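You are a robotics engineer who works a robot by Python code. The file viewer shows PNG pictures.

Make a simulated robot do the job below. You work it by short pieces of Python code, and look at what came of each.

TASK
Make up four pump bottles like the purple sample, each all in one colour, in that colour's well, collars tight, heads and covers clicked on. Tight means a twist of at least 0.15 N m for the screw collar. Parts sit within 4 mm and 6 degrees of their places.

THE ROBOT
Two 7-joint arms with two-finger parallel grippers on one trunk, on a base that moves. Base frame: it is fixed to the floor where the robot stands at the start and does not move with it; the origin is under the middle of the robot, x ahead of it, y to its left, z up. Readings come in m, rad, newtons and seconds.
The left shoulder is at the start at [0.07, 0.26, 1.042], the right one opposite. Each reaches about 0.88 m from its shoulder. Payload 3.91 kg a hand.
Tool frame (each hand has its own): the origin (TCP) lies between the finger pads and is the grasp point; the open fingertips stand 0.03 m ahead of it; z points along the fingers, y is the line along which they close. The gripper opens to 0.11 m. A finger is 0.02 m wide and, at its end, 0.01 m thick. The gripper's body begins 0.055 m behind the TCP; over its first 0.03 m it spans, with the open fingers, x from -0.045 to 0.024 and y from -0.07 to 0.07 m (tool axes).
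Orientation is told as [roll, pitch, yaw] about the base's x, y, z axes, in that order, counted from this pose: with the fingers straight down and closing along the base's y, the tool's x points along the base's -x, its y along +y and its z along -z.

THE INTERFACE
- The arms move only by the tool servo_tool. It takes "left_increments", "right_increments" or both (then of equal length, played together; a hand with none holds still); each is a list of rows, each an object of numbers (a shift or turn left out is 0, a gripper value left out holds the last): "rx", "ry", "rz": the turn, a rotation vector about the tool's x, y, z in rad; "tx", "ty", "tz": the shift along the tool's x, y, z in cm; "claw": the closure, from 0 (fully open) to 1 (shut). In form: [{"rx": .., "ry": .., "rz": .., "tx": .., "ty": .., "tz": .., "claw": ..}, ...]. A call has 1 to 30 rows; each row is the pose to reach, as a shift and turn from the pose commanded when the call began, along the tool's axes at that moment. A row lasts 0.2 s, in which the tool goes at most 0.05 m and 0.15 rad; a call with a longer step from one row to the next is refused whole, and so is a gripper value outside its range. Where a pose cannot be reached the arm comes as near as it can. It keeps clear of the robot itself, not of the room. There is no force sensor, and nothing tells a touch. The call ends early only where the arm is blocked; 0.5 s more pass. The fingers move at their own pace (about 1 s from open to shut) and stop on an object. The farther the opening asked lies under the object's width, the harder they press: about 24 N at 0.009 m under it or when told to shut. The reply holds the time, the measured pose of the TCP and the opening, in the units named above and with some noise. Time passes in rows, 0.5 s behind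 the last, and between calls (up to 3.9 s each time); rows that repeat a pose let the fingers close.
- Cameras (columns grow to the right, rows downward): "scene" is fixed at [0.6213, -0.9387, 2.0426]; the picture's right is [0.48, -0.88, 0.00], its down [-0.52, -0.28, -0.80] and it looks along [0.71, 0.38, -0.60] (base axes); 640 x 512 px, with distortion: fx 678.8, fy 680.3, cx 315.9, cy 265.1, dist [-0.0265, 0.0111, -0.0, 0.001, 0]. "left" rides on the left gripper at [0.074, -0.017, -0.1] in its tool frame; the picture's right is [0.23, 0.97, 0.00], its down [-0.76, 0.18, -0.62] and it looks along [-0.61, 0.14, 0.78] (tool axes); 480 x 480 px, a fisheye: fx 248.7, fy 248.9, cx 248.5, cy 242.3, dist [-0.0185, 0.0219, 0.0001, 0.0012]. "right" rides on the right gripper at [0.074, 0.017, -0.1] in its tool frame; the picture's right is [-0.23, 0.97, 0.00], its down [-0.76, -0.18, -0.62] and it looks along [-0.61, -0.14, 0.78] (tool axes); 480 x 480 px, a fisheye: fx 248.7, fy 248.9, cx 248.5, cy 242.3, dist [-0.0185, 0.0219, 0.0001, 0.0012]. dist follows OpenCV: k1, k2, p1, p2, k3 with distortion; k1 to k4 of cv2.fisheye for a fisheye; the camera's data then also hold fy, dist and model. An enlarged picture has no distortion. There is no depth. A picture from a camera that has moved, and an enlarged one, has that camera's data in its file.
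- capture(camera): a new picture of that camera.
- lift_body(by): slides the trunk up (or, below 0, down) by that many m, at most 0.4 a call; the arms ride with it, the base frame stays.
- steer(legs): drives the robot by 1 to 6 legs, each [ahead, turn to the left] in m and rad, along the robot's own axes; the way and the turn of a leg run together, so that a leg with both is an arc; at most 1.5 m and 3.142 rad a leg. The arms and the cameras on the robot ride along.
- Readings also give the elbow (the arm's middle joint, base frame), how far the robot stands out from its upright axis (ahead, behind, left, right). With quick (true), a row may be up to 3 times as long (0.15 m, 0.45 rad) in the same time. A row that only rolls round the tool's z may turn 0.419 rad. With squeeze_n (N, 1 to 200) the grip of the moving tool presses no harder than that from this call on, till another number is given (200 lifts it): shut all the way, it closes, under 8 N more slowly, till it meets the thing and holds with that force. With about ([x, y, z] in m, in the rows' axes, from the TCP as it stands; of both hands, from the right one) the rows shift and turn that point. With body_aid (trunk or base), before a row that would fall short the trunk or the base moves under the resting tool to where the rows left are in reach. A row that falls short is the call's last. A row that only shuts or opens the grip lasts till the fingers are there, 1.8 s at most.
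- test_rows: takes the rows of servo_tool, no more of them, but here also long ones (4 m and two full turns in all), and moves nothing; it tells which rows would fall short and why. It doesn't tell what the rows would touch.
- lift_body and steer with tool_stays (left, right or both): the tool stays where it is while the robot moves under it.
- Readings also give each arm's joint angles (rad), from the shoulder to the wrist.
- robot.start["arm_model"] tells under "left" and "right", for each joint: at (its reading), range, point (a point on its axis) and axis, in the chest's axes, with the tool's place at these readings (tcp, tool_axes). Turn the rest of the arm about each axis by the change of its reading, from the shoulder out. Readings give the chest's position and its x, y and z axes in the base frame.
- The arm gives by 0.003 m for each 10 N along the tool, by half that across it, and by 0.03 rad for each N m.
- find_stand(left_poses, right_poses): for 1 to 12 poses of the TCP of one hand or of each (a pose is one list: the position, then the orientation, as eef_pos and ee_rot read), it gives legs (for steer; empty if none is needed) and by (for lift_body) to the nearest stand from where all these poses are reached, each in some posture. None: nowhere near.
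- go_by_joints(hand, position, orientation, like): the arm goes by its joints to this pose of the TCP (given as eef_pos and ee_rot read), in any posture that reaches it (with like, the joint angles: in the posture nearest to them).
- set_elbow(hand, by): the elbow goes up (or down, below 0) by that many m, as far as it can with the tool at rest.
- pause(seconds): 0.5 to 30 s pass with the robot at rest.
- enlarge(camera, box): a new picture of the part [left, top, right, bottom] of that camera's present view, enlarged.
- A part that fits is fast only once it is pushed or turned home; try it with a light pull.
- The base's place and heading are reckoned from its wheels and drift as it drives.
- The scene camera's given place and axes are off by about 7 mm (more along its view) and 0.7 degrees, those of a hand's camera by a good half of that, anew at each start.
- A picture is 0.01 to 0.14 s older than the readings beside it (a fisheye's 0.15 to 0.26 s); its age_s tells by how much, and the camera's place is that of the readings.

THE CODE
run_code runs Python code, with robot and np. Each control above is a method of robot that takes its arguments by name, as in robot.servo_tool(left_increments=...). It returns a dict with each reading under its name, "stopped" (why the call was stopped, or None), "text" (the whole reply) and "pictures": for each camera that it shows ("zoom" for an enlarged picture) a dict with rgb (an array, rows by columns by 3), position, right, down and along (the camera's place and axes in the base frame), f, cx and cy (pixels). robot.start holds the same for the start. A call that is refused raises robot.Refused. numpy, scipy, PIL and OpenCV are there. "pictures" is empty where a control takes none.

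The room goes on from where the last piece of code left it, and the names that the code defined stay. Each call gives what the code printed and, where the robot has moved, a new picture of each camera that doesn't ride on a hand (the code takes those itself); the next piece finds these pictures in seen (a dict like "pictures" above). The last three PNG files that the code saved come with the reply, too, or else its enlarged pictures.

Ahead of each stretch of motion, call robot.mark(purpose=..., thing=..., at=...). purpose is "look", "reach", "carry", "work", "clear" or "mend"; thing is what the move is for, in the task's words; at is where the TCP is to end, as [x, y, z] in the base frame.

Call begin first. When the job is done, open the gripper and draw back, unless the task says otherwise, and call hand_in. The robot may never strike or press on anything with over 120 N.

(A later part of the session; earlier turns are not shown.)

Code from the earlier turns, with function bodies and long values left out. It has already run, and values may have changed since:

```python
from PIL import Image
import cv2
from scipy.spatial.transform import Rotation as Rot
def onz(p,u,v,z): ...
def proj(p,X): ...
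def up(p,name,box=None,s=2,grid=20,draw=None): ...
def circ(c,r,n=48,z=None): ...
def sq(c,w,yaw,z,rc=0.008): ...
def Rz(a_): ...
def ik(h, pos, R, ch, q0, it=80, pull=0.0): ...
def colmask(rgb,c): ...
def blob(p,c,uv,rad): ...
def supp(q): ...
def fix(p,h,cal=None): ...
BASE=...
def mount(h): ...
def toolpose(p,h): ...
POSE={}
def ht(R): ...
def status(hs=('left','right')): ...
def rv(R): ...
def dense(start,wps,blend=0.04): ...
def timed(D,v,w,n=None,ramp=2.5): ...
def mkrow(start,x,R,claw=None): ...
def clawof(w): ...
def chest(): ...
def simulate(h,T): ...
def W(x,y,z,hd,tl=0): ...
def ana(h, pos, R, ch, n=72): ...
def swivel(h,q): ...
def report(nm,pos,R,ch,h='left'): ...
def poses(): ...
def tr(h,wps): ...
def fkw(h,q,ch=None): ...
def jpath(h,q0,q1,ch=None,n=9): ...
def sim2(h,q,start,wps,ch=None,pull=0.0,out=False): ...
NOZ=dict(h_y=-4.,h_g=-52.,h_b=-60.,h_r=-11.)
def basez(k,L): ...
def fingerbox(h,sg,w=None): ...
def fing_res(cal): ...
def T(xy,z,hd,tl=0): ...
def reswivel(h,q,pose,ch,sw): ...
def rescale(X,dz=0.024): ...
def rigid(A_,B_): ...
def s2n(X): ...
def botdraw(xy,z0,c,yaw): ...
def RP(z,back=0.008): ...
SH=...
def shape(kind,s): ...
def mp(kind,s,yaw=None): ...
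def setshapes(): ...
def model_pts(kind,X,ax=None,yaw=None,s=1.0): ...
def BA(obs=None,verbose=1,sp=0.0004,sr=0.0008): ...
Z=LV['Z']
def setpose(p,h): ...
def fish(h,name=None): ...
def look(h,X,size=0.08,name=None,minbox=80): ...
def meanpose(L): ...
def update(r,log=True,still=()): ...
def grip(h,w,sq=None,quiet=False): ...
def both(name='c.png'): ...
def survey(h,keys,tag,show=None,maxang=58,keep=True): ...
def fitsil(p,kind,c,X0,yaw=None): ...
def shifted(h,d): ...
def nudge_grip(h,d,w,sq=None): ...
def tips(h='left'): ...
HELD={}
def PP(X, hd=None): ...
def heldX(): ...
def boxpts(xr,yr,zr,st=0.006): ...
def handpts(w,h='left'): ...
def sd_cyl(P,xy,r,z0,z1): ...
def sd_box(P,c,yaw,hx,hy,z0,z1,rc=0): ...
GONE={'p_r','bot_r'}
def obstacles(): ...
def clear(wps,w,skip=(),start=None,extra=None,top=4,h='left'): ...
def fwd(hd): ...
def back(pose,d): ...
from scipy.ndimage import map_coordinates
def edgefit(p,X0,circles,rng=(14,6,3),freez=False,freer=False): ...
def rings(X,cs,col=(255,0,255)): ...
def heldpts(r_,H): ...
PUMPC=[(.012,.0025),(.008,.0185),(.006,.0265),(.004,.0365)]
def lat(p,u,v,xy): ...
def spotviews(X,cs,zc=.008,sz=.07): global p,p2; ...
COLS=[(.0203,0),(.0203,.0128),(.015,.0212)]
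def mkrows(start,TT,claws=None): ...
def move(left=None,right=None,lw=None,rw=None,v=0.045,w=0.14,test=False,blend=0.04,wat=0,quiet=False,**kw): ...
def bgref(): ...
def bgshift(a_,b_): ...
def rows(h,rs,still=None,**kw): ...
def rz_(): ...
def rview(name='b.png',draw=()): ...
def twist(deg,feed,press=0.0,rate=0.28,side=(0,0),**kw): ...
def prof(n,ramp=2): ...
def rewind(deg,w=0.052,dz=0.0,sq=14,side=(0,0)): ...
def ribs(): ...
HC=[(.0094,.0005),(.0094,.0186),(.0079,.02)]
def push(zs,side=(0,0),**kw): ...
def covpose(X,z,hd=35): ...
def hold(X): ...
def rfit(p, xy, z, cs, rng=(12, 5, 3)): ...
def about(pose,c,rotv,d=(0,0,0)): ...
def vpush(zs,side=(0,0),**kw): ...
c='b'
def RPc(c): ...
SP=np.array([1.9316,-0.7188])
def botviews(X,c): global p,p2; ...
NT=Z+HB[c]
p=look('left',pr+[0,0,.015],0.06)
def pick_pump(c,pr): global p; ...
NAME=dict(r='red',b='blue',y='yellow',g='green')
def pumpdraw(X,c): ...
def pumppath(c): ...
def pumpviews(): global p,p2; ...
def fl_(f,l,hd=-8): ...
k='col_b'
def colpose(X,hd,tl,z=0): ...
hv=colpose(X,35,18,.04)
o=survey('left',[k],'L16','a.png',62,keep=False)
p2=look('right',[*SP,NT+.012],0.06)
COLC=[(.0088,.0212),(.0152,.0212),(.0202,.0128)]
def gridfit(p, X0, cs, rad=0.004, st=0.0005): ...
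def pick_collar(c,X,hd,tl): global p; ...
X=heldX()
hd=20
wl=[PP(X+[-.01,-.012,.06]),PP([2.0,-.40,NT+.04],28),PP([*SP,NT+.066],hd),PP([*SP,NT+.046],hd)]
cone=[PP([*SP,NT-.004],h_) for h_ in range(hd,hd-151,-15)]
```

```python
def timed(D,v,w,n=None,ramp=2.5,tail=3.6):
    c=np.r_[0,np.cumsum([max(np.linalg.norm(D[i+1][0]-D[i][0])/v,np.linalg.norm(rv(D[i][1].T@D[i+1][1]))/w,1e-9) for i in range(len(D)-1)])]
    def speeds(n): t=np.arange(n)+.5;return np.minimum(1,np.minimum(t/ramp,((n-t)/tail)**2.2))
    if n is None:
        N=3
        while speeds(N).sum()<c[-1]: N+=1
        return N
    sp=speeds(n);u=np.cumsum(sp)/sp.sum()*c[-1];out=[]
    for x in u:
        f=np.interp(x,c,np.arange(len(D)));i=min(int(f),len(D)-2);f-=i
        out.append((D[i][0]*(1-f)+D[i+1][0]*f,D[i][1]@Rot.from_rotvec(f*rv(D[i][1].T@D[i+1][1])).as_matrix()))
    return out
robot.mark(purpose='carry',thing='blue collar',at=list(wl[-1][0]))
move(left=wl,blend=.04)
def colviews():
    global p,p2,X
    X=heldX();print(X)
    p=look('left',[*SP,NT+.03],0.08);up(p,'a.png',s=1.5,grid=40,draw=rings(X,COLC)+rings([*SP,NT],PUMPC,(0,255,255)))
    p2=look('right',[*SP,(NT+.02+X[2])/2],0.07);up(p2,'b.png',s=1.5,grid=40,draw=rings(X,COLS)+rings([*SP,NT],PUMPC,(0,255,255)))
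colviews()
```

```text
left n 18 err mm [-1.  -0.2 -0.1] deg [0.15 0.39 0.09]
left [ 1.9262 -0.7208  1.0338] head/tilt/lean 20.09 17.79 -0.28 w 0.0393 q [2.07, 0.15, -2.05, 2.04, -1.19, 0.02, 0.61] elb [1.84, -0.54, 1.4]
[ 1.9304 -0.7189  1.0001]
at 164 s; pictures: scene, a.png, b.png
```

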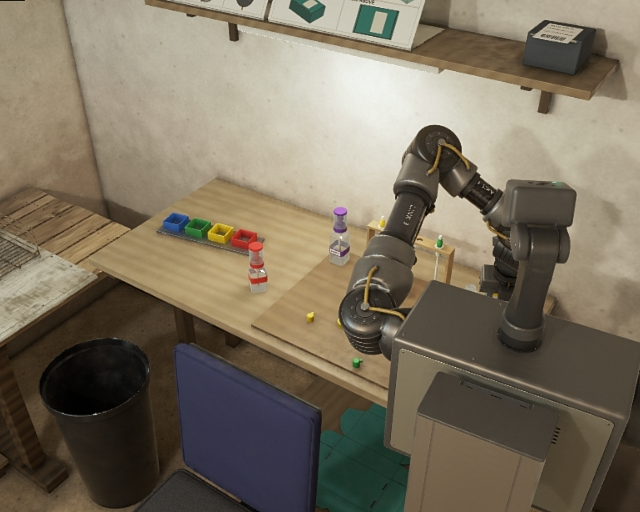

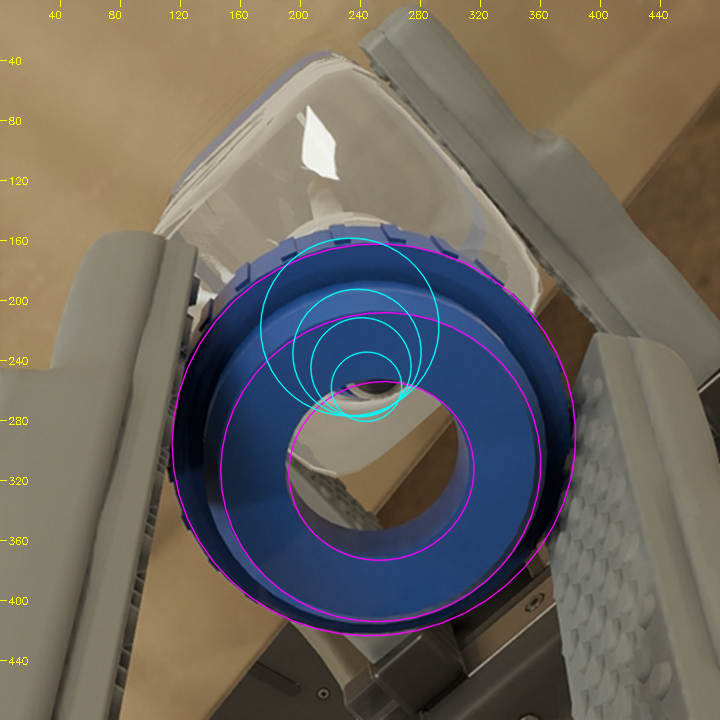

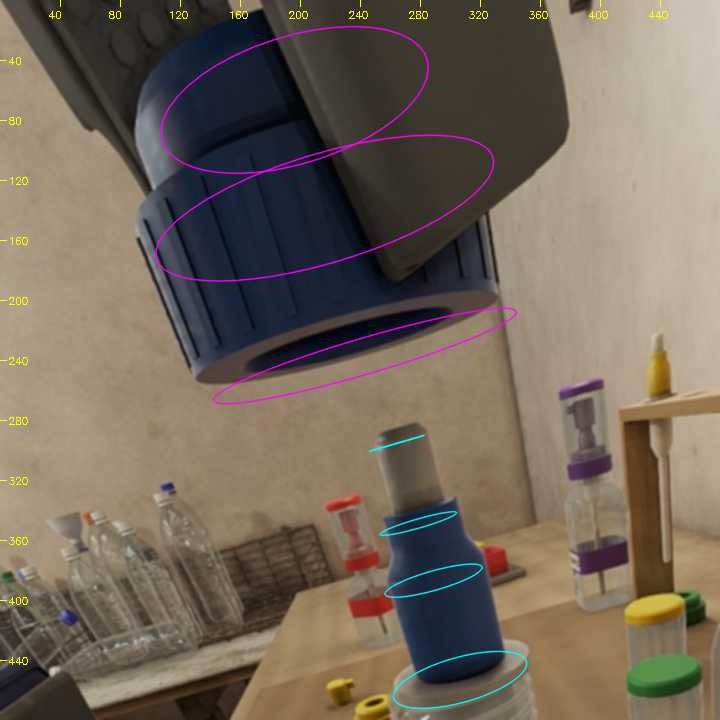

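```python
a1=lat(p2,231,224,SP);a2=lat(p2,267,287,SP);a3=lat(p2,306,447,SP);print(a1,a2,a3)
def solve_shift(dl,head_l,dr,head_r=75):
    # dl: needed shift to the right as the left camera (heading head_l) sees it; dr: likewise for the right camera
    A=np.array([fwd(head_l-90),fwd(head_r-90)]);return np.linalg.solve(A,[dl,dr])
Nk=onz(p,232,142+62,NT);print('neck by left',Nk[:2]-X[:2])
cl=np.array([sq(SP,.0505,-15,NT-.03,.01)])[0]
up(p,'a.png',s=1.5,grid=40,draw=[(sq(Nk,.05,-15,NT-.032,.01),(0,255,255)),(circ(Nk,.0125),(0,255,255)),(circ(Nk+[0,0,.0365],.004),(0,255,255))])
```

```text
(-2.7, 1.0027) (1.0, 0.9919) (0.4, 0.9578)
neck by left [0.0033 0.0015]
at 164 s; pictures: a.png
```

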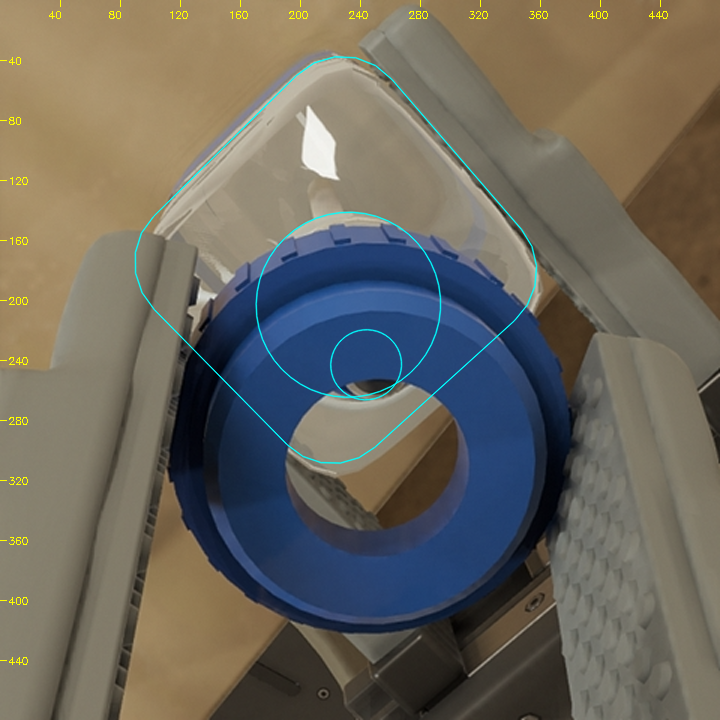

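```python
d=[.0036,.0010];drop=a1[1]-(a2[1]-.041)
robot.mark(purpose='carry',thing='blue collar',at=list(POSE['left'][0]+[*d,-drop]))
move(left=[shifted('left',[*d,-.004]),shifted('left',[*d,-drop+.0003])],v=0.014,blend=.004)
X=heldX();print(X)
p=look('left',X+[0,0,.01],0.07);up(p,'a.png',s=1.5,grid=40,draw=rings(X,COLC))
q=rview(draw=rings([*SP,NT-.0035],COLS))
```

```text
left n 8 err mm [-0.3 -0.4  4.8] deg [-0.12 -0.14  0.01]
left [ 1.9296 -0.7202  0.9871] head/tilt/lean 20.1 17.88 -0.11 w 0.0393 q [1.96, 0.13, -2.09, 2.01, -1.17, -0.09, 0.6] elb [1.86, -0.55, 1.36]
[ 1.9338 -0.7184  0.9534]
at 166 s; pictures: scene, a.png, b.png
```

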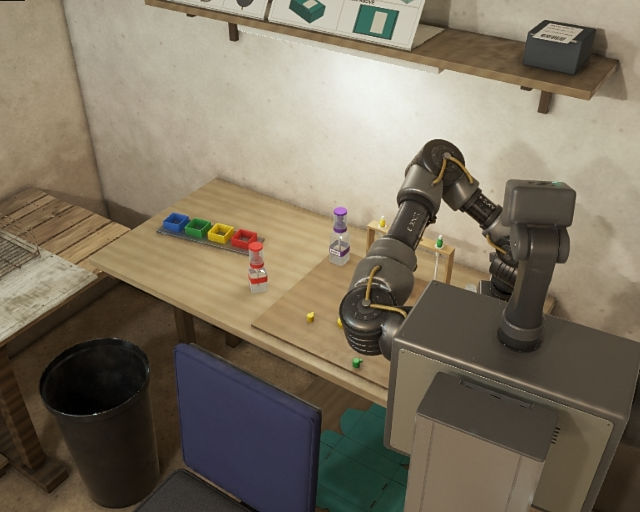

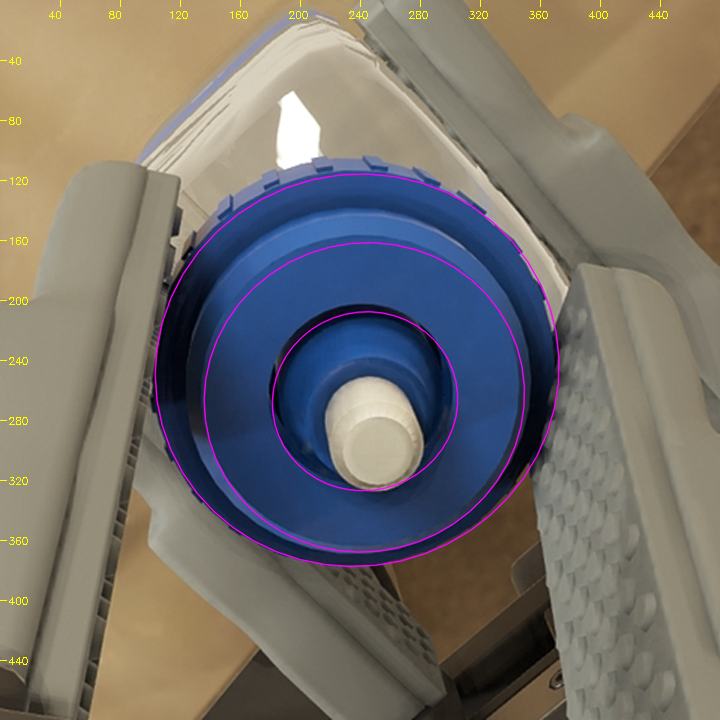

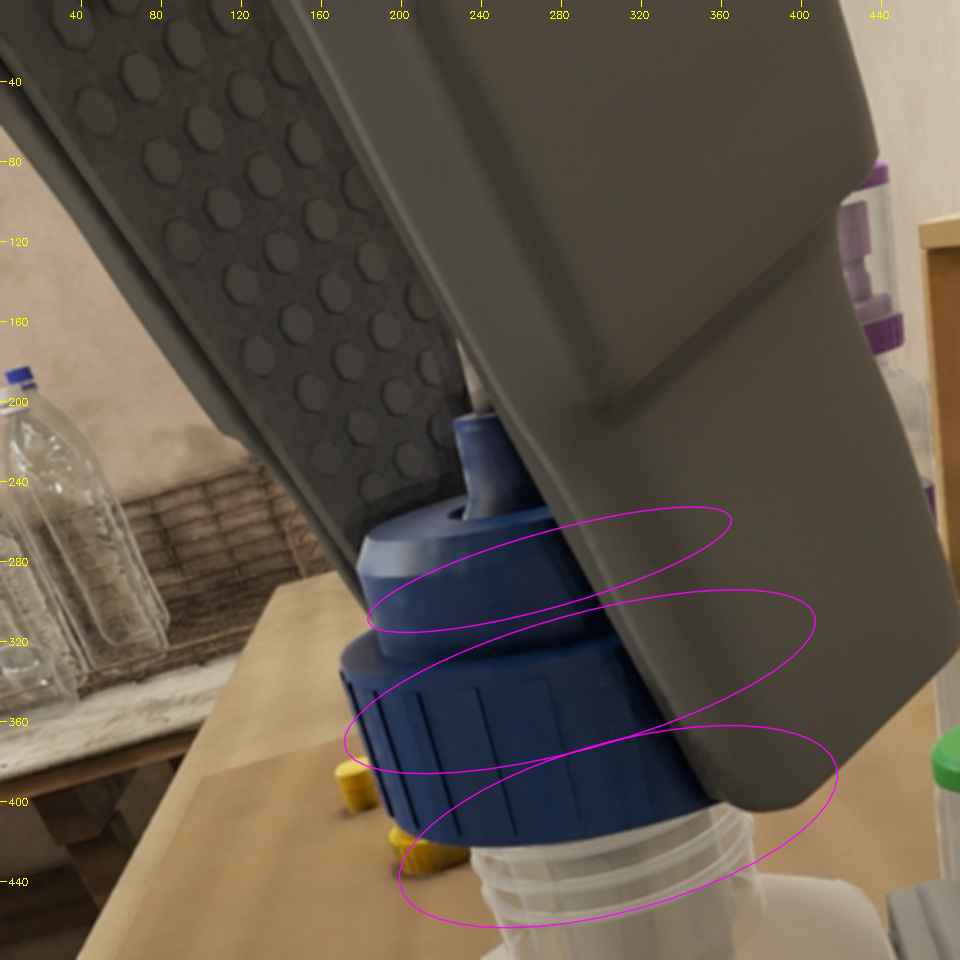

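```python
def wrows(ds,**kw):
    R=POSE['left'][1];out=[]
    for d in ds:
        t=R.T@np.array(d)*100;out.append(dict(tx=float(t[0]),ty=float(t[1]),tz=float(t[2])))
    return rows('left',out,**kw)
robot.mark(purpose='mend',thing='blue collar',at=list(POSE['left'][0]+[-.0016,0,-.005]))
s=-.0017*fwd(-12)
wrows([[0,0,.003],[*(s*.5),.005],[*s,.0045],[*s,.002],[*s,0],[*s,-.0006],[*s,-.0007]])
X=heldX();print(X)
p=look('left',X+[0,0,.01],0.07);up(p,'a.png',s=1.5,grid=40,draw=rings(X,COLC))
q=rview(draw=rings([*SP,NT-.0035],COLS))
```

```text
left [ 1.9286 -0.7213  0.9834] head/tilt/lean 20.04 18.01 -0.27 w 0.0393 q [1.95, 0.13, -2.09, 2.01, -1.18, -0.1, 0.6] elb [1.86, -0.55, 1.36]
right [ 1.9301 -0.7268  0.9151] head/tilt/lean 74.97 90.06 0.08 w 0.0493 q [0.81, 0.35, -1.52, 1.6, 0.13, 0.12, -2.29] elb [1.77, -1.19, 0.98]
["left joints allow a turn about the tool's z of: [3.665, -2.443]"]
[ 1.9328 -0.7194  0.9497]
at 167 s; pictures: scene, a.png, b.png
```

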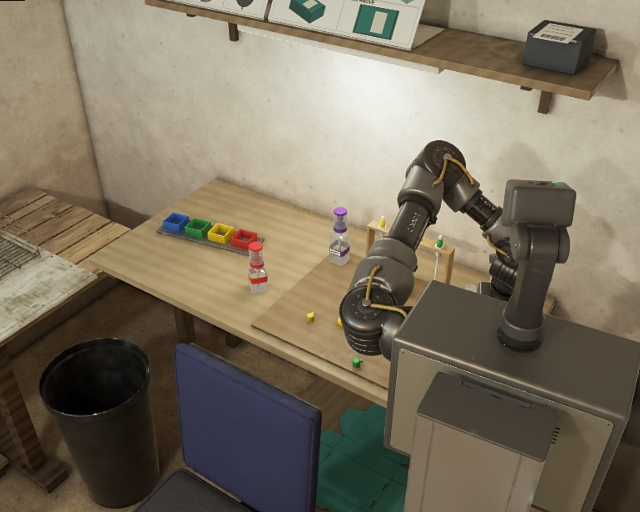

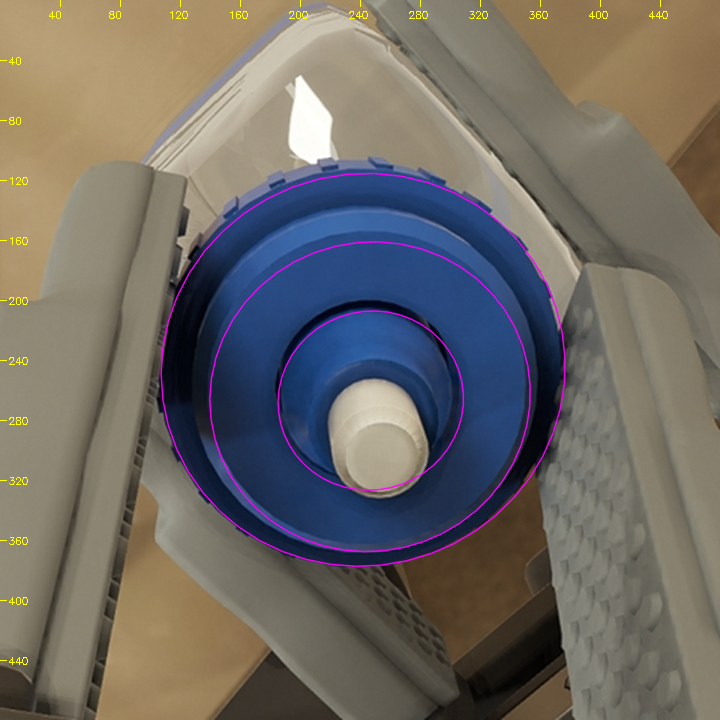

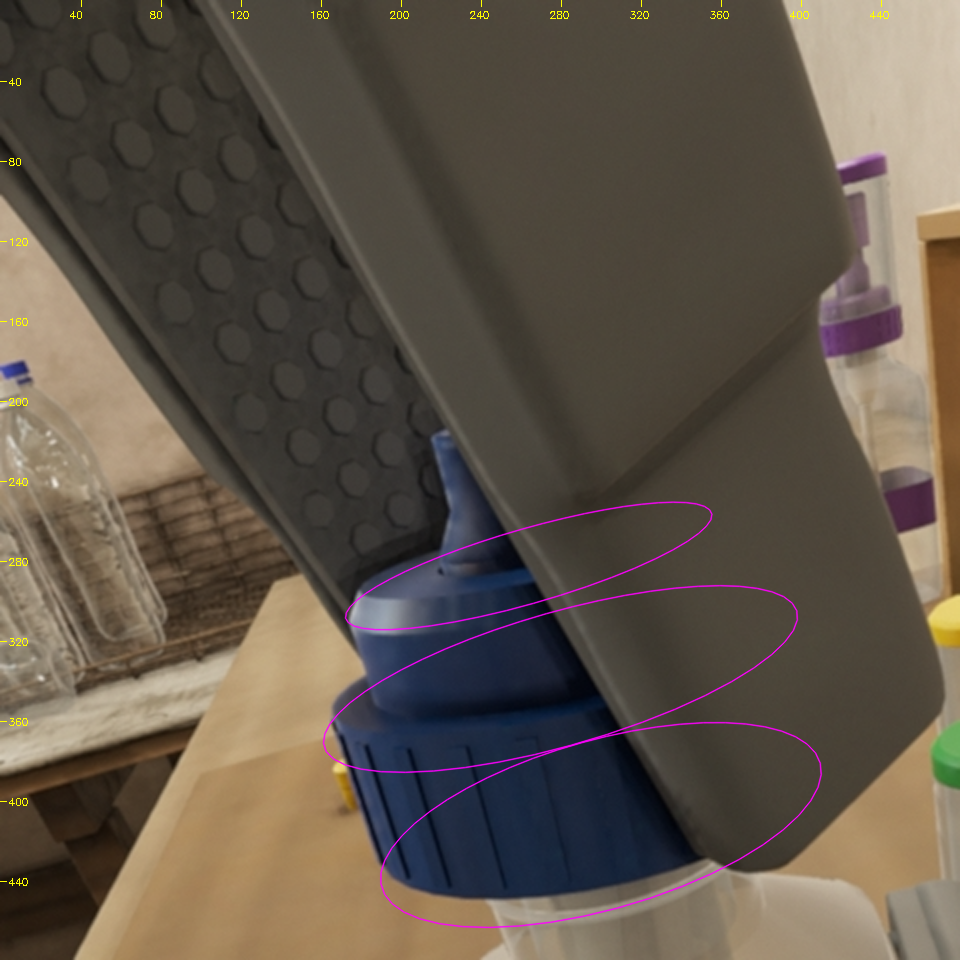

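```python
def wrows(ds,**kw):
    R=POSE['left'][1];out=[]
    for d in ds:
        t=R.T@np.array(d)*100;out.append(dict(tx=float(t[0]),ty=float(t[1]),tz=float(t[2])))
    return rows('left',out,**kw)
def rows(h,rs,quiet=False,**kw):
    r=robot.servo_tool(**{h+'_increments':rs},**kw);update(r,still=[])
    if not quiet: status()
    ex=[l for l in r['text'].split('\n') if not any(l.startswith(k) for k in ('t:','left_','right_','trunk','robot x','stands','chest','right joints','left joints'))]
    if ex: print(ex)
    if r['stopped']: raise RuntimeError(r['stopped'])
    return r
robot.mark(purpose='reach',thing='blue collar',at=[1.932,-0.7185,NT+.028])
grip('left',0.058,quiet=True)
q=rview('c.png')
CX=np.array([1.9318,-0.7188]);zc=NT-.0045
wl=[T(CX,zc+.008,70,4),T(CX,zc+.006,110,0),T(CX,zc+.002,160,0)]
move(left=wl,lw=.058)
def colcheck(hd):
    global p
    p=look('left',[*CX,zc+.012],.07);cs=[(.0152,.0212),(.0203,.0128,hd,60),(.0203,0,hd,45),(.0088,.0212,hd,80)]
    X=gridfit(p,np.r_[tips()[:2],zc],cs,.005);X,_,_=edgefit(p,X,cs,rng=(3,3),freez=True);rel=POSE['left'][1].T@(X-POSE['left'][0]);print(X,'rel',rel)
    up(p,'a.png',s=1.5,grid=40,draw=rings(X,cs));return rel
rel=colcheck(160)
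```

```text
left n 22 err mm [0.3 1.7 0.4] deg [-0.01 -0.09 -0.28]
left [ 1.9321 -0.7171  0.9821] head/tilt/lean 159.72 -0.08 0.02 w 0.0582 q [1.83, 0.27, -1.91, 1.82, -1.25, 0.18, 2.75] elb [1.87, -0.5, 1.32]
[ 1.931  -0.7204  0.9468] rel [-0.     -0.0036  0.0353]
at 173 s; pictures: scene, c.png, a.png
```

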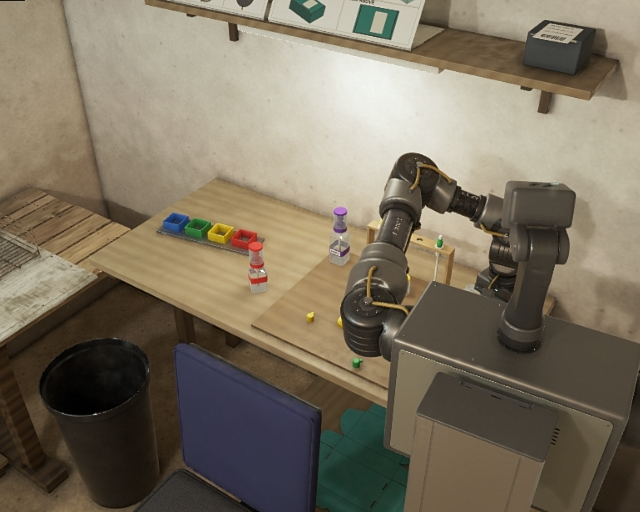

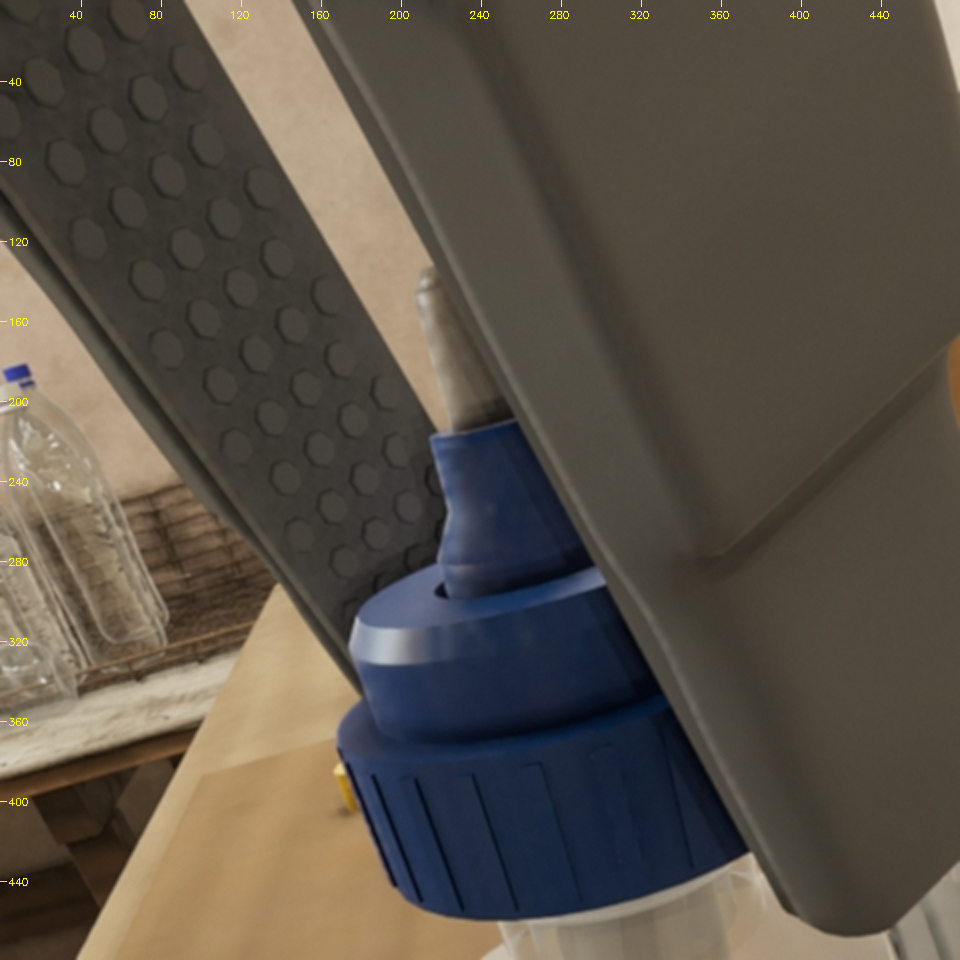

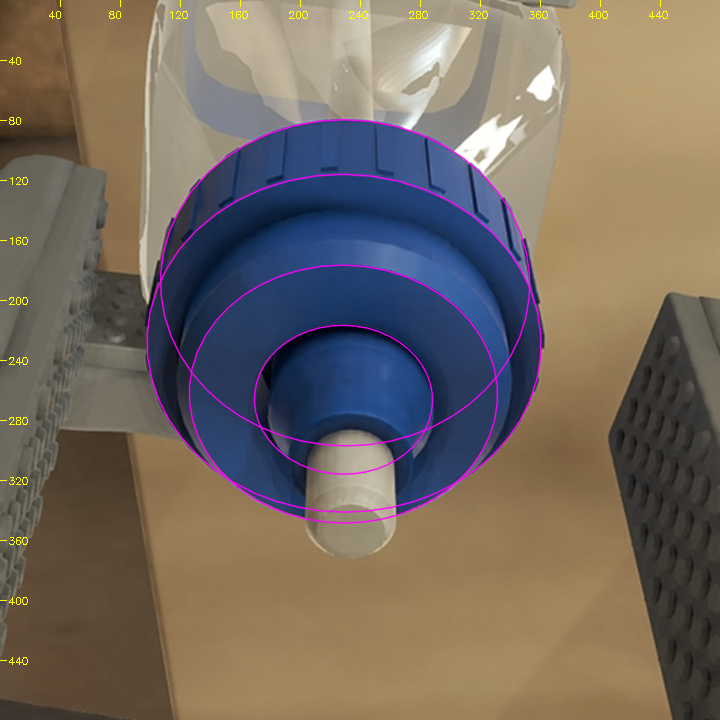

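```python
def rewind(deg,w=0.052,dz=0.0,sq=14,side=(0,0)):
    a_=np.radians(deg);n=int(np.ceil(a_/0.4+2));s=POSE['left'][1].T@[side[0],side[1],0]*100
    rs=[dict(claw=clawof(w))]+[dict(rz=float(-a_*x),tz=float(dz*100*x),tx=float(s[0]*x),ty=float(s[1]*x)) for x in prof(n)];rs.append(dict(rs[-1],claw=1.0))
    return rows('left',rs,squeeze_n=sq,quiet=True)
def montage(ims,name): Image.fromarray(np.hstack(ims)).save(name)
robot.mark(purpose='work',thing='blue collar',at=list(POSE['left'][0]))
BG=bgref();REF=np.array([-.0004,-.0005,.0316])
nudge_grip('left',POSE['left'][1]@(rel-REF),0,14);print(bgshift(BG,bgref()))
p0=look('left',tips(),.07)
twist(300,0.0027,0.001);print(bgshift(BG,bgref()))
q=rview();p1=look('left',tips(),.07);montage([p0['rgb'],p1['rgb']],'a.png')
```

```text
left [ 1.9319 -0.7209  0.9794] head/tilt/lean 159.69 -0.3 0.06 w 0.0385 q [1.82, 0.26, -1.91, 1.82, -1.25, 0.16, 2.76] elb [1.87, -0.5, 1.32]
yaw mrad -1.1 pitch 2.0 match 1.00
left [ 1.9307 -0.7203  0.9764] head/tilt/lean -140.53 -0.08 -0.18 w 0.0384 q [2.0, 0.17, -2.23, 1.85, -0.91, 0.26, -2.4] elb [1.85, -0.53, 1.37]
right [ 1.9282 -0.7275  0.9153] head/tilt/lean 75.02 90.24 0.24 w 0.0493 q [0.81, 0.35, -1.52, 1.6, 0.13, 0.12, -2.29] elb [1.77, -1.19, 0.98]
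yaw mrad -0.6 pitch 1.1 match 1.00
at 179 s; pictures: scene, b.png, a.png
```

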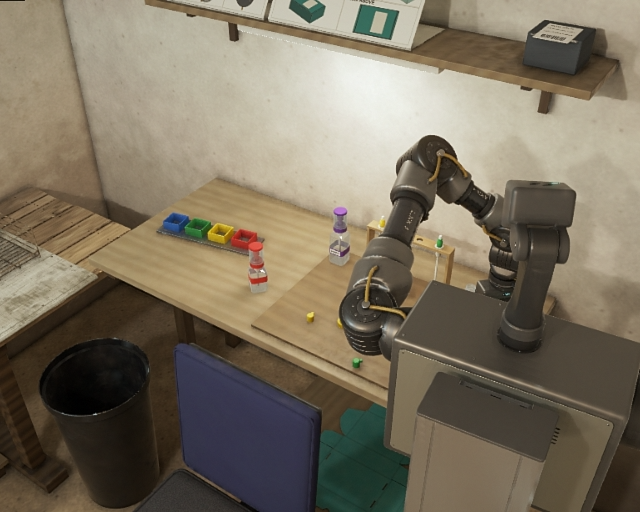

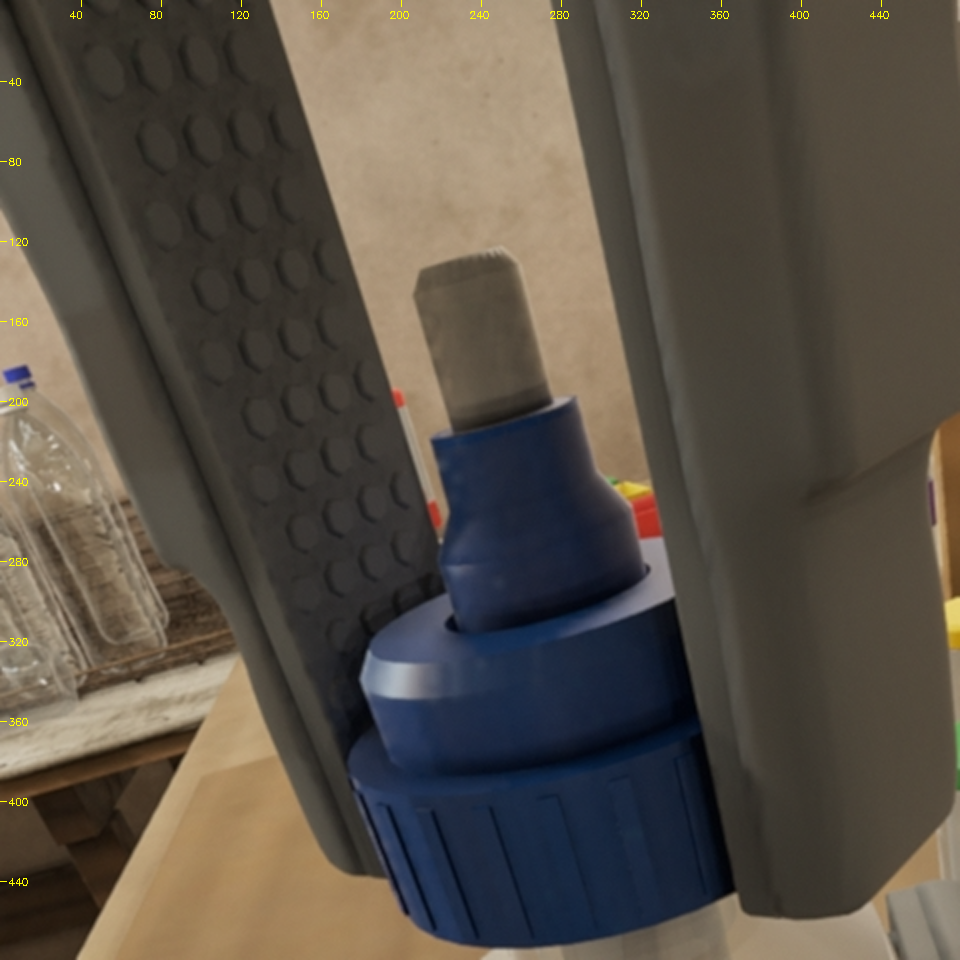

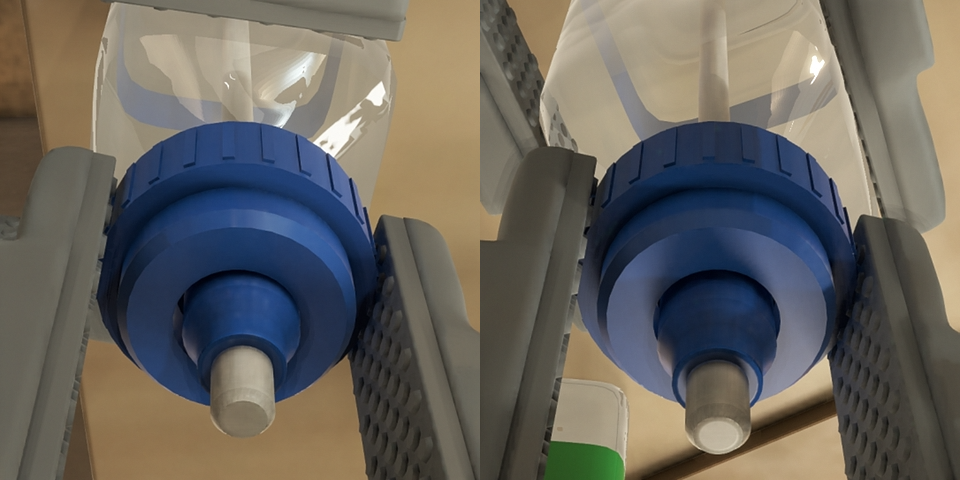

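```python
rewind(303,dz=-0.0003,side=(0,.0005));print(bgshift(BG,bgref()));p0=look('left',tips(),.07)
twist(310,0.0027,0.0003);print(bgshift(BG,bgref()))
q=rview();p1=look('left',tips(),.07);montage([p0['rgb'],p1['rgb']],'a.png')
```

```text
yaw mrad -1.0 pitch 0.3 match 1.00
left [ 1.9314 -0.7199  0.9724] head/tilt/lean -147.55 0.14 -0.34 w 0.0384 q [2.0, 0.16, -2.26, 1.85, -0.87, 0.26, -2.52] elb [1.85, -0.53, 1.38]
right [ 1.9295 -0.7266  0.9154] head/tilt/lean 74.95 90.19 0.23 w 0.0493 q [0.81, 0.35, -1.52, 1.6, 0.13, 0.12, -2.29] elb [1.77, -1.19, 0.98]
yaw mrad -0.8 pitch 0.1 match 1.00
at 189 s; pictures: scene, b.png, a.png
```

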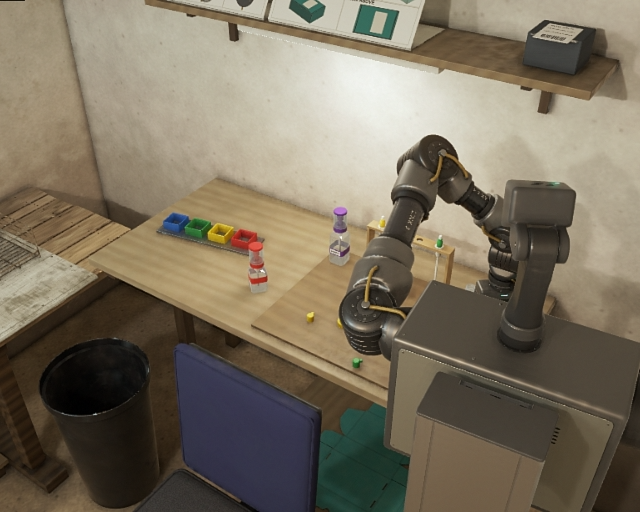

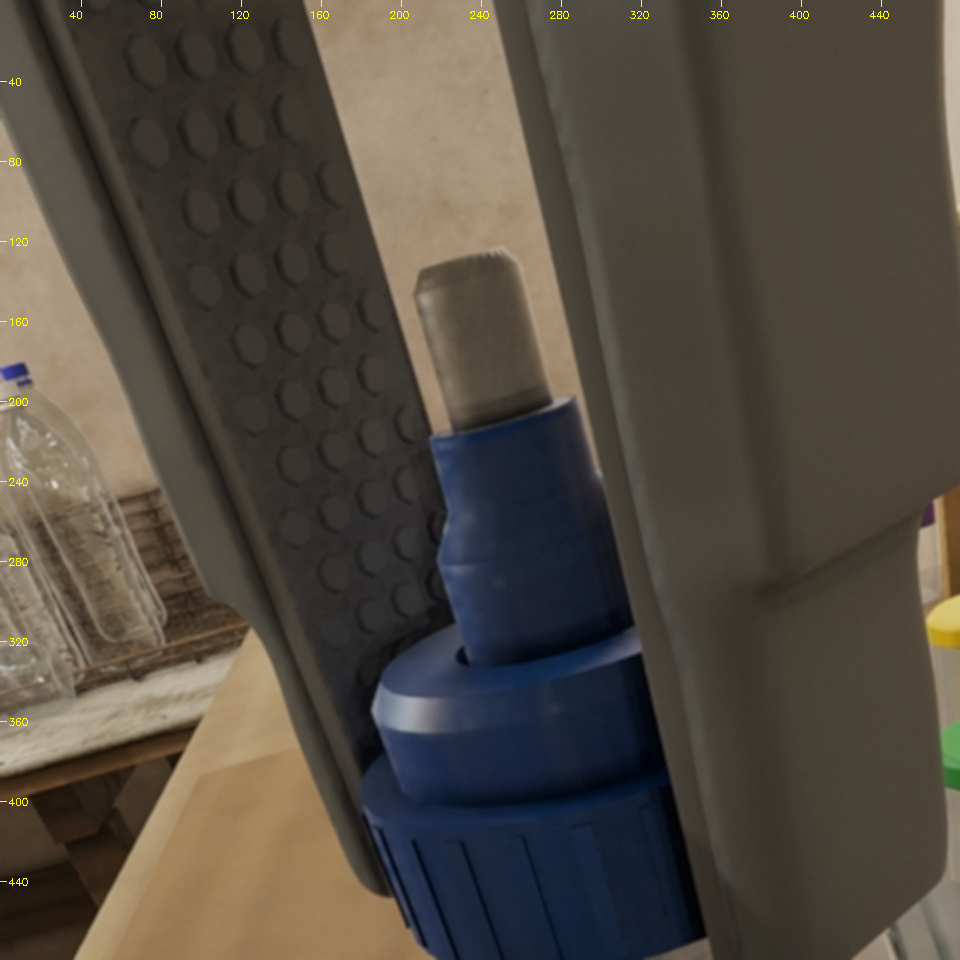

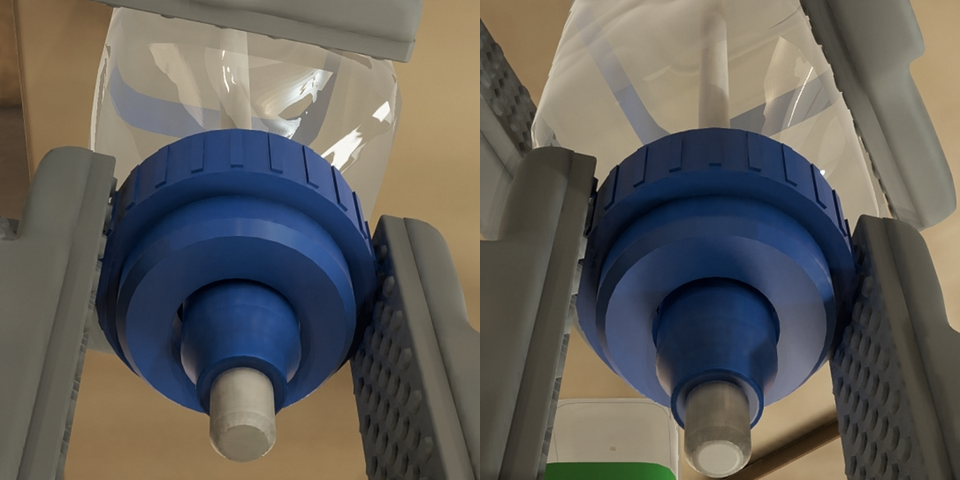

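```python
def final_twist(deg,feed=.0008):
    a_=np.radians(deg);u=[.08,.28];
    while u[-1]<a_-.75: u.append(u[-1]+.25)
    u+=list(np.linspace(u[-1],a_,7)[1:])
    return rows('left',[dict(rz=float(x),tz=float(100*feed*min(1,x/1.8))) for x in u])
rewind(255,dz=-0.0003,sq=20);print(bgshift(BG,bgref()));BG2=bgref();p0=look('left',tips(),.07)
final_twist(152);print(bgshift(BG,bgref()),bgshift(BG2,bgref()))
q=rview();p1=look('left',tips(),.07);montage([p0['rgb'],p1['rgb'],bgref()['rgb']],'a.png')
```

```text
yaw mrad 1.2 pitch 0.8 match 1.00
left [ 1.93   -0.7201  0.972 ] head/tilt/lean -43.57 0.06 -0.22 w 0.0398 q [1.97, 0.18, -2.2, 1.85, -0.95, 0.23, -0.72] elb [1.86, -0.53, 1.36]
right [ 1.9285 -0.7269  0.9151] head/tilt/lean 74.5 90.41 0.28 w 0.0493 q [0.81, 0.35, -1.52, 1.61, 0.14, 0.12, -2.3] elb [1.77, -1.19, 0.98]
yaw mrad -11.2 pitch 0.5 match 1.00 yaw mrad -12.4 pitch -0.3 match 1.00
at 197 s; pictures: scene, b.png, a.png
```

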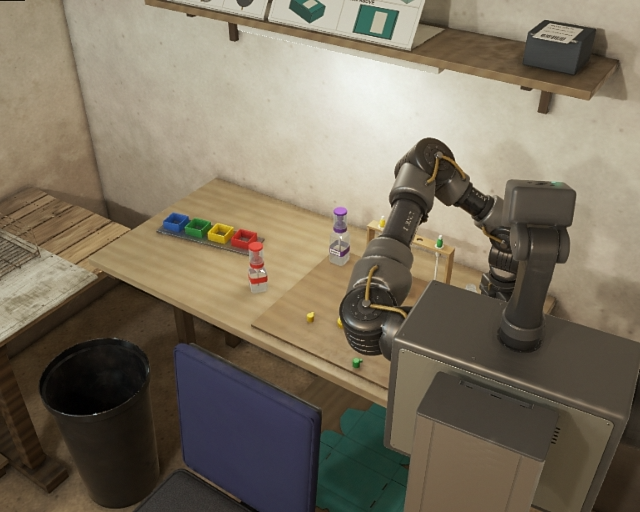

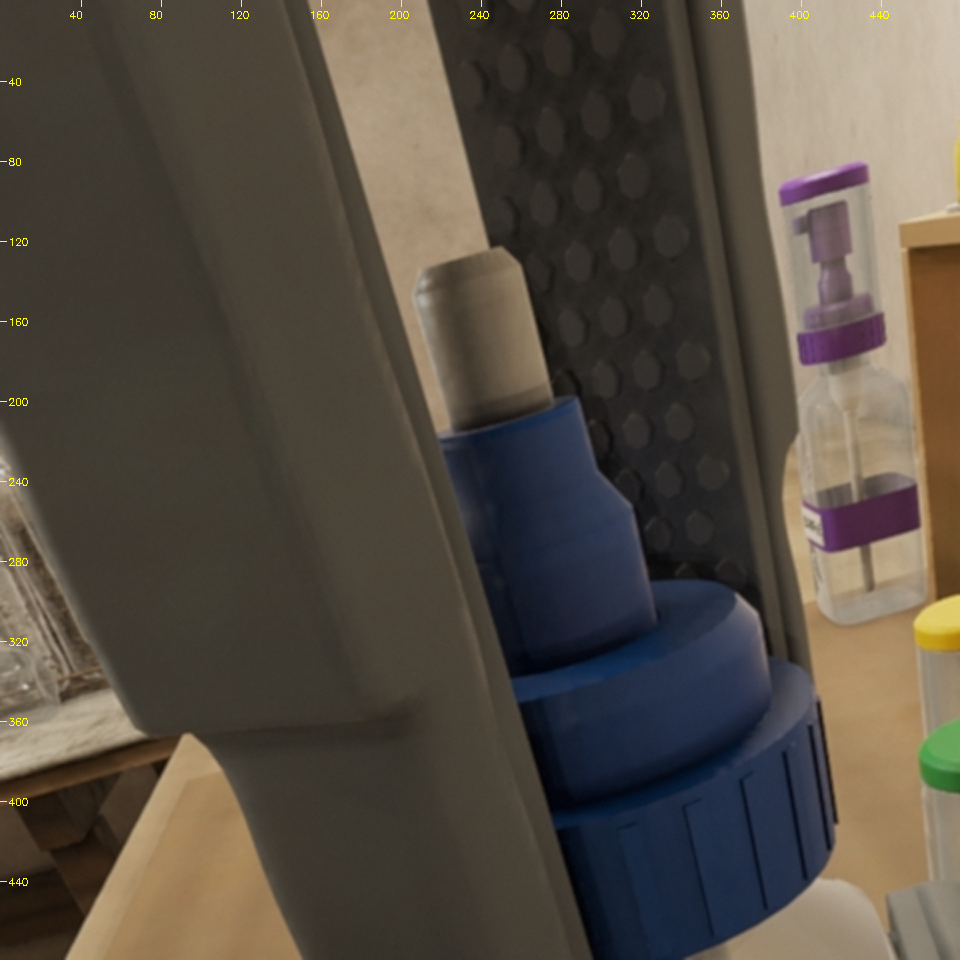

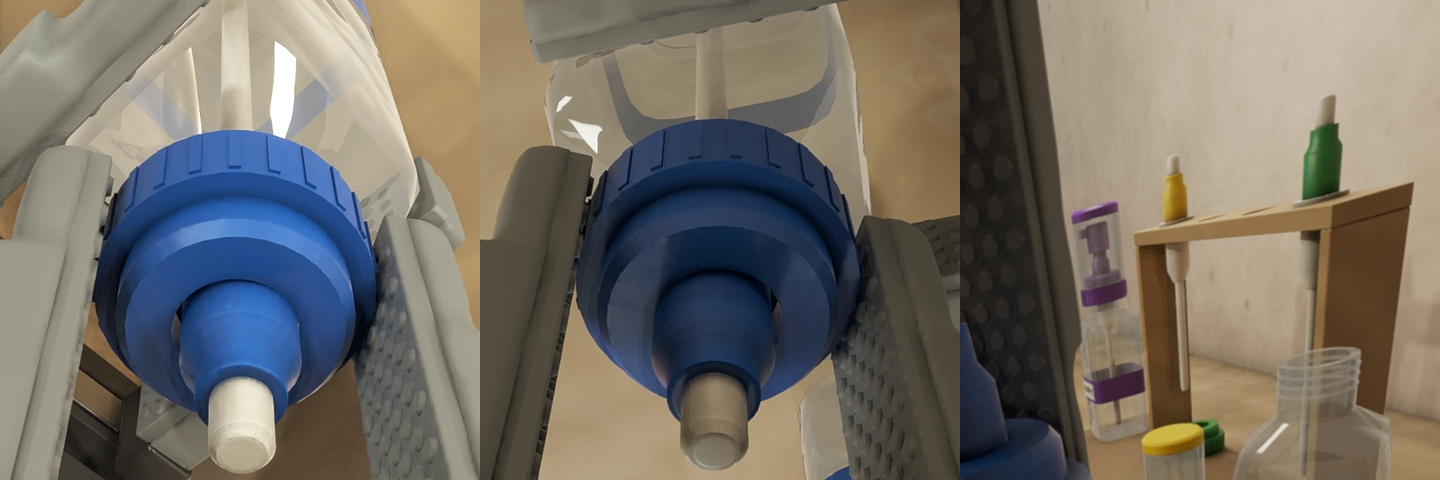

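```python
def goto_head(c):
    global o,hd,p
    robot.mark(purpose='clear',thing=NAME[c]+' collar',at=list(POSE['left'][0]));grip('left',0.05,quiet=True)
    k='h_'+c;X=BASE[k];hd=NOZ[k];h0=ht(POSE['left'][1])[0]
    wl=[T(CX,NT+.055,h0),T((np.array(CX)+2*X[:2])/3,max(NT+.01,.92),(h0+2*hd)/3),T(X,X[2]+.075,hd),T(X,X[2]+.04,hd)]
    cl=clear(wl,.05,(k,));print(cl);assert cl[0][1]>8
    robot.mark(purpose='reach',thing=NAME[c]+' head',at=list(wl[-1][0]))
    move(left=wl,lw=0.034,wat=.4)
    o=survey('left',[k],'x',None,62,keep=False);p=look('left',X+[0,0,.012],.05)
    nz=shape('h',SH['h'])[1]@Rz(np.radians(hd)).T+o[k]
    up(p,'a.png',s=1.5,grid=40,draw=rings(o[k],HC)+[(np.array([nz[1]-np.r_[.008*fwd(hd),0],nz[1],nz[3],nz[3]-np.r_[.008*fwd(hd),0]]),(0,255,255))])
goto_head(c);q=rview()
```

```text
[('other', 16), ('board', 40), ('table', 50), ('bot_g', 82)]
left n 12 err mm [3.7 1.2 1.8] deg [-0.38  0.07 -0.51]
left [ 1.9232 -0.5046  0.8803] head/tilt/lean -58.61 0.28 0.26 w 0.034 q [1.7, 0.74, -2.14, 1.84, -1.08, -0.02, -1.53] elb [1.8, -0.34, 1.26]
h_b [ 1.9211 -0.5062] d [ 1.6 -0.5] grow 0.0 med 0.23 rad 66
at 200 s; pictures: scene, a.png, b.png
```

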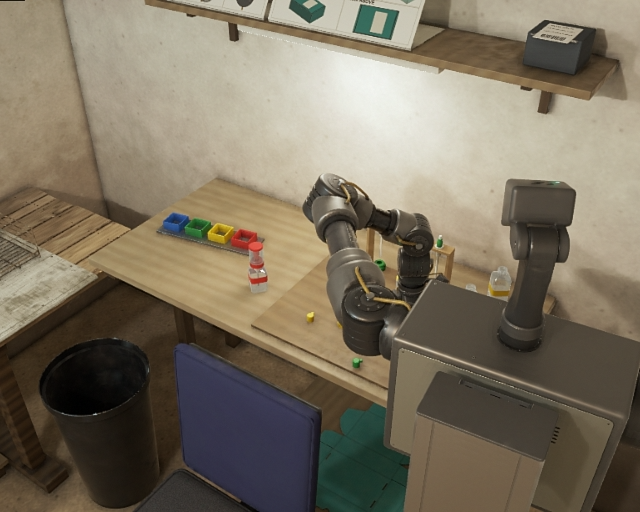

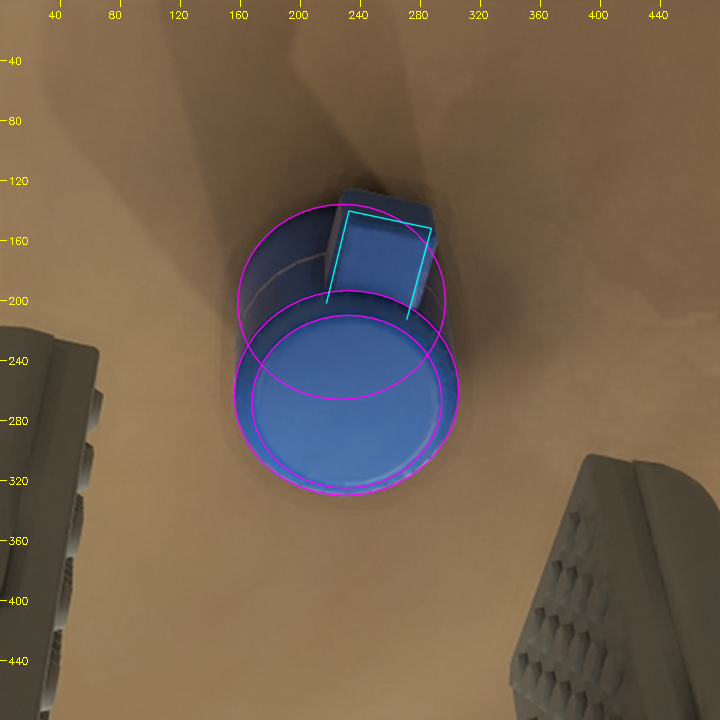

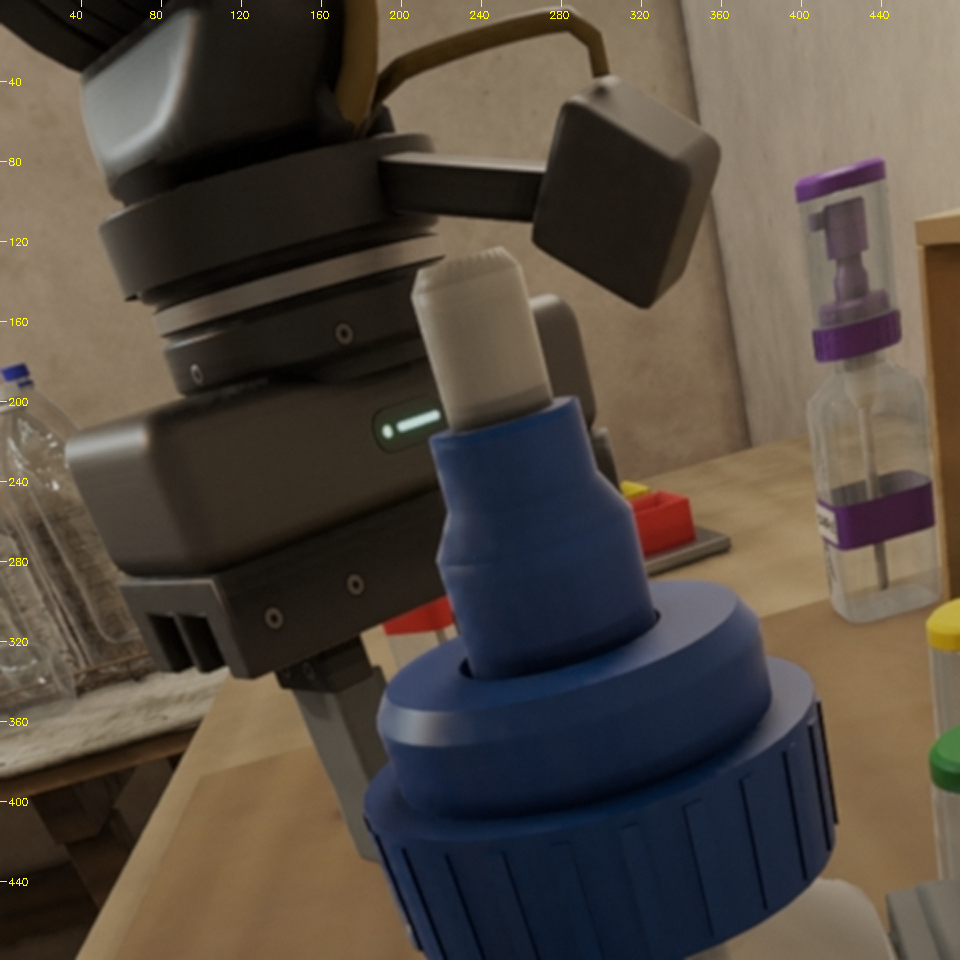

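```python
_obst=obstacles
WORK={'h':.037}
def obstacles():
    ob=_obst()
    if WORK['h'] is not None: ob['work']=lambda P:np.minimum(np.minimum(sd_box(P,SP,-15,.0255,.0255,Z,NT-.02,.01),sd_cyl(P,SP,.021,Z,NT+.003)),sd_cyl(P,SP,.016,Z,NT+WORK['h']))
    return ob
def pick_head(c):
    global p,X
    k='h_'+c;X=o[k];hd=NOZ[k];g=T(X,X[2]+.0045,hd);robot.mark(purpose='reach',thing=NAME[c]+' head',at=list(g[0]))
    move(left=[g],v=.02,quiet=True)
    o2=survey('left',[k],'x',None,62,keep=False);x,R=POSE['left'];rel=R.T@(o2[k]-x);print('rel',rel)
    assert abs(rel[1])<.004 and abs(rel[0])<.004
    nudge_grip('left',R@[rel[0]*.5,rel[1],0],0,200)
    p=look('left',X+[0,0,.012],.05);X=gridfit(p,np.r_[tips()[:2],X[2]],[(.0074,.02,hd+180,130),(.0094,.0186,hd+180,50)],.003);hold(X);GONE.add(k)
    up(p,'c.png',s=1.2,grid=40,draw=rings(heldX(),HC))
def carry_head(c,via=()):
    global p,q,X
    X=heldX();STEM=NT+.0362;h0=HELD['hd']
    wl=[PP(X+[0,0,.07])]+list(via)+[PP([*(X[:2]+CX)/2,STEM+.02],(h0-15)/2),PP([*CX,STEM+.022],-15),PP([*CX,STEM+.007],-15)]
    cl=clear(wl[:-1],.018,('table','board'));print(cl);assert cl[0][1]>8
    robot.mark(purpose='carry',thing=NAME[c]+' head',at=list(wl[-1][0]))
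    move(left=wl,blend=.03);X=heldX()
    p=look('left',X,.06);up(p,'a.png',s=1.5,grid=40,draw=rings(X,HC)+rings([*CX,NT],PUMPC[1:]+[(.0152,.0105),(.0203,.002)],(0,255,255)))
    q=rview(draw=rings(X,HC)+rings([*CX,NT],PUMPC[1:],(0,255,255)))
CX=np.array([1.9315,-0.7192])
pick_head(c);carry_head(c)
```

```text
left n 6 err mm [-1.1 -0.9 -2. ] deg [0.24 0.09 0.01]
h_b [ 1.9207 -0.5065] d [ 1.2 -0.7] grow -1.0 med 0.22 rad 67 
rel [-0.     -0.0009  0.0325]
left [ 1.9217 -0.5072  0.8414] head/tilt/lean -58.07 -0.18 -0.09 w 0.0181 q [1.62, 0.71, -2.15, 1.78, -1.03, -0.08, -1.54] elb [1.81, -0.35, 1.23]
held at [-0.0011 -0.0002  0.0329]
[('work', 23), ('bot_g', 61), ('cov_g', 67), ('other', 79)]
left n 12 err mm [-1.7 -0.3 -0.1] deg [-0.09 -0.    0.18]
left [ 1.9309 -0.7199  1.0303] head/tilt/lean -14.82 -0.16 0.08 w 0.0181 q [1.97, 0.26, -1.96, 1.84, -1.2, 0.3, -0.27] elb [1.85, -0.5, 1.37]
at 205 s; pictures: scene, c.png, a.png, b.png
```

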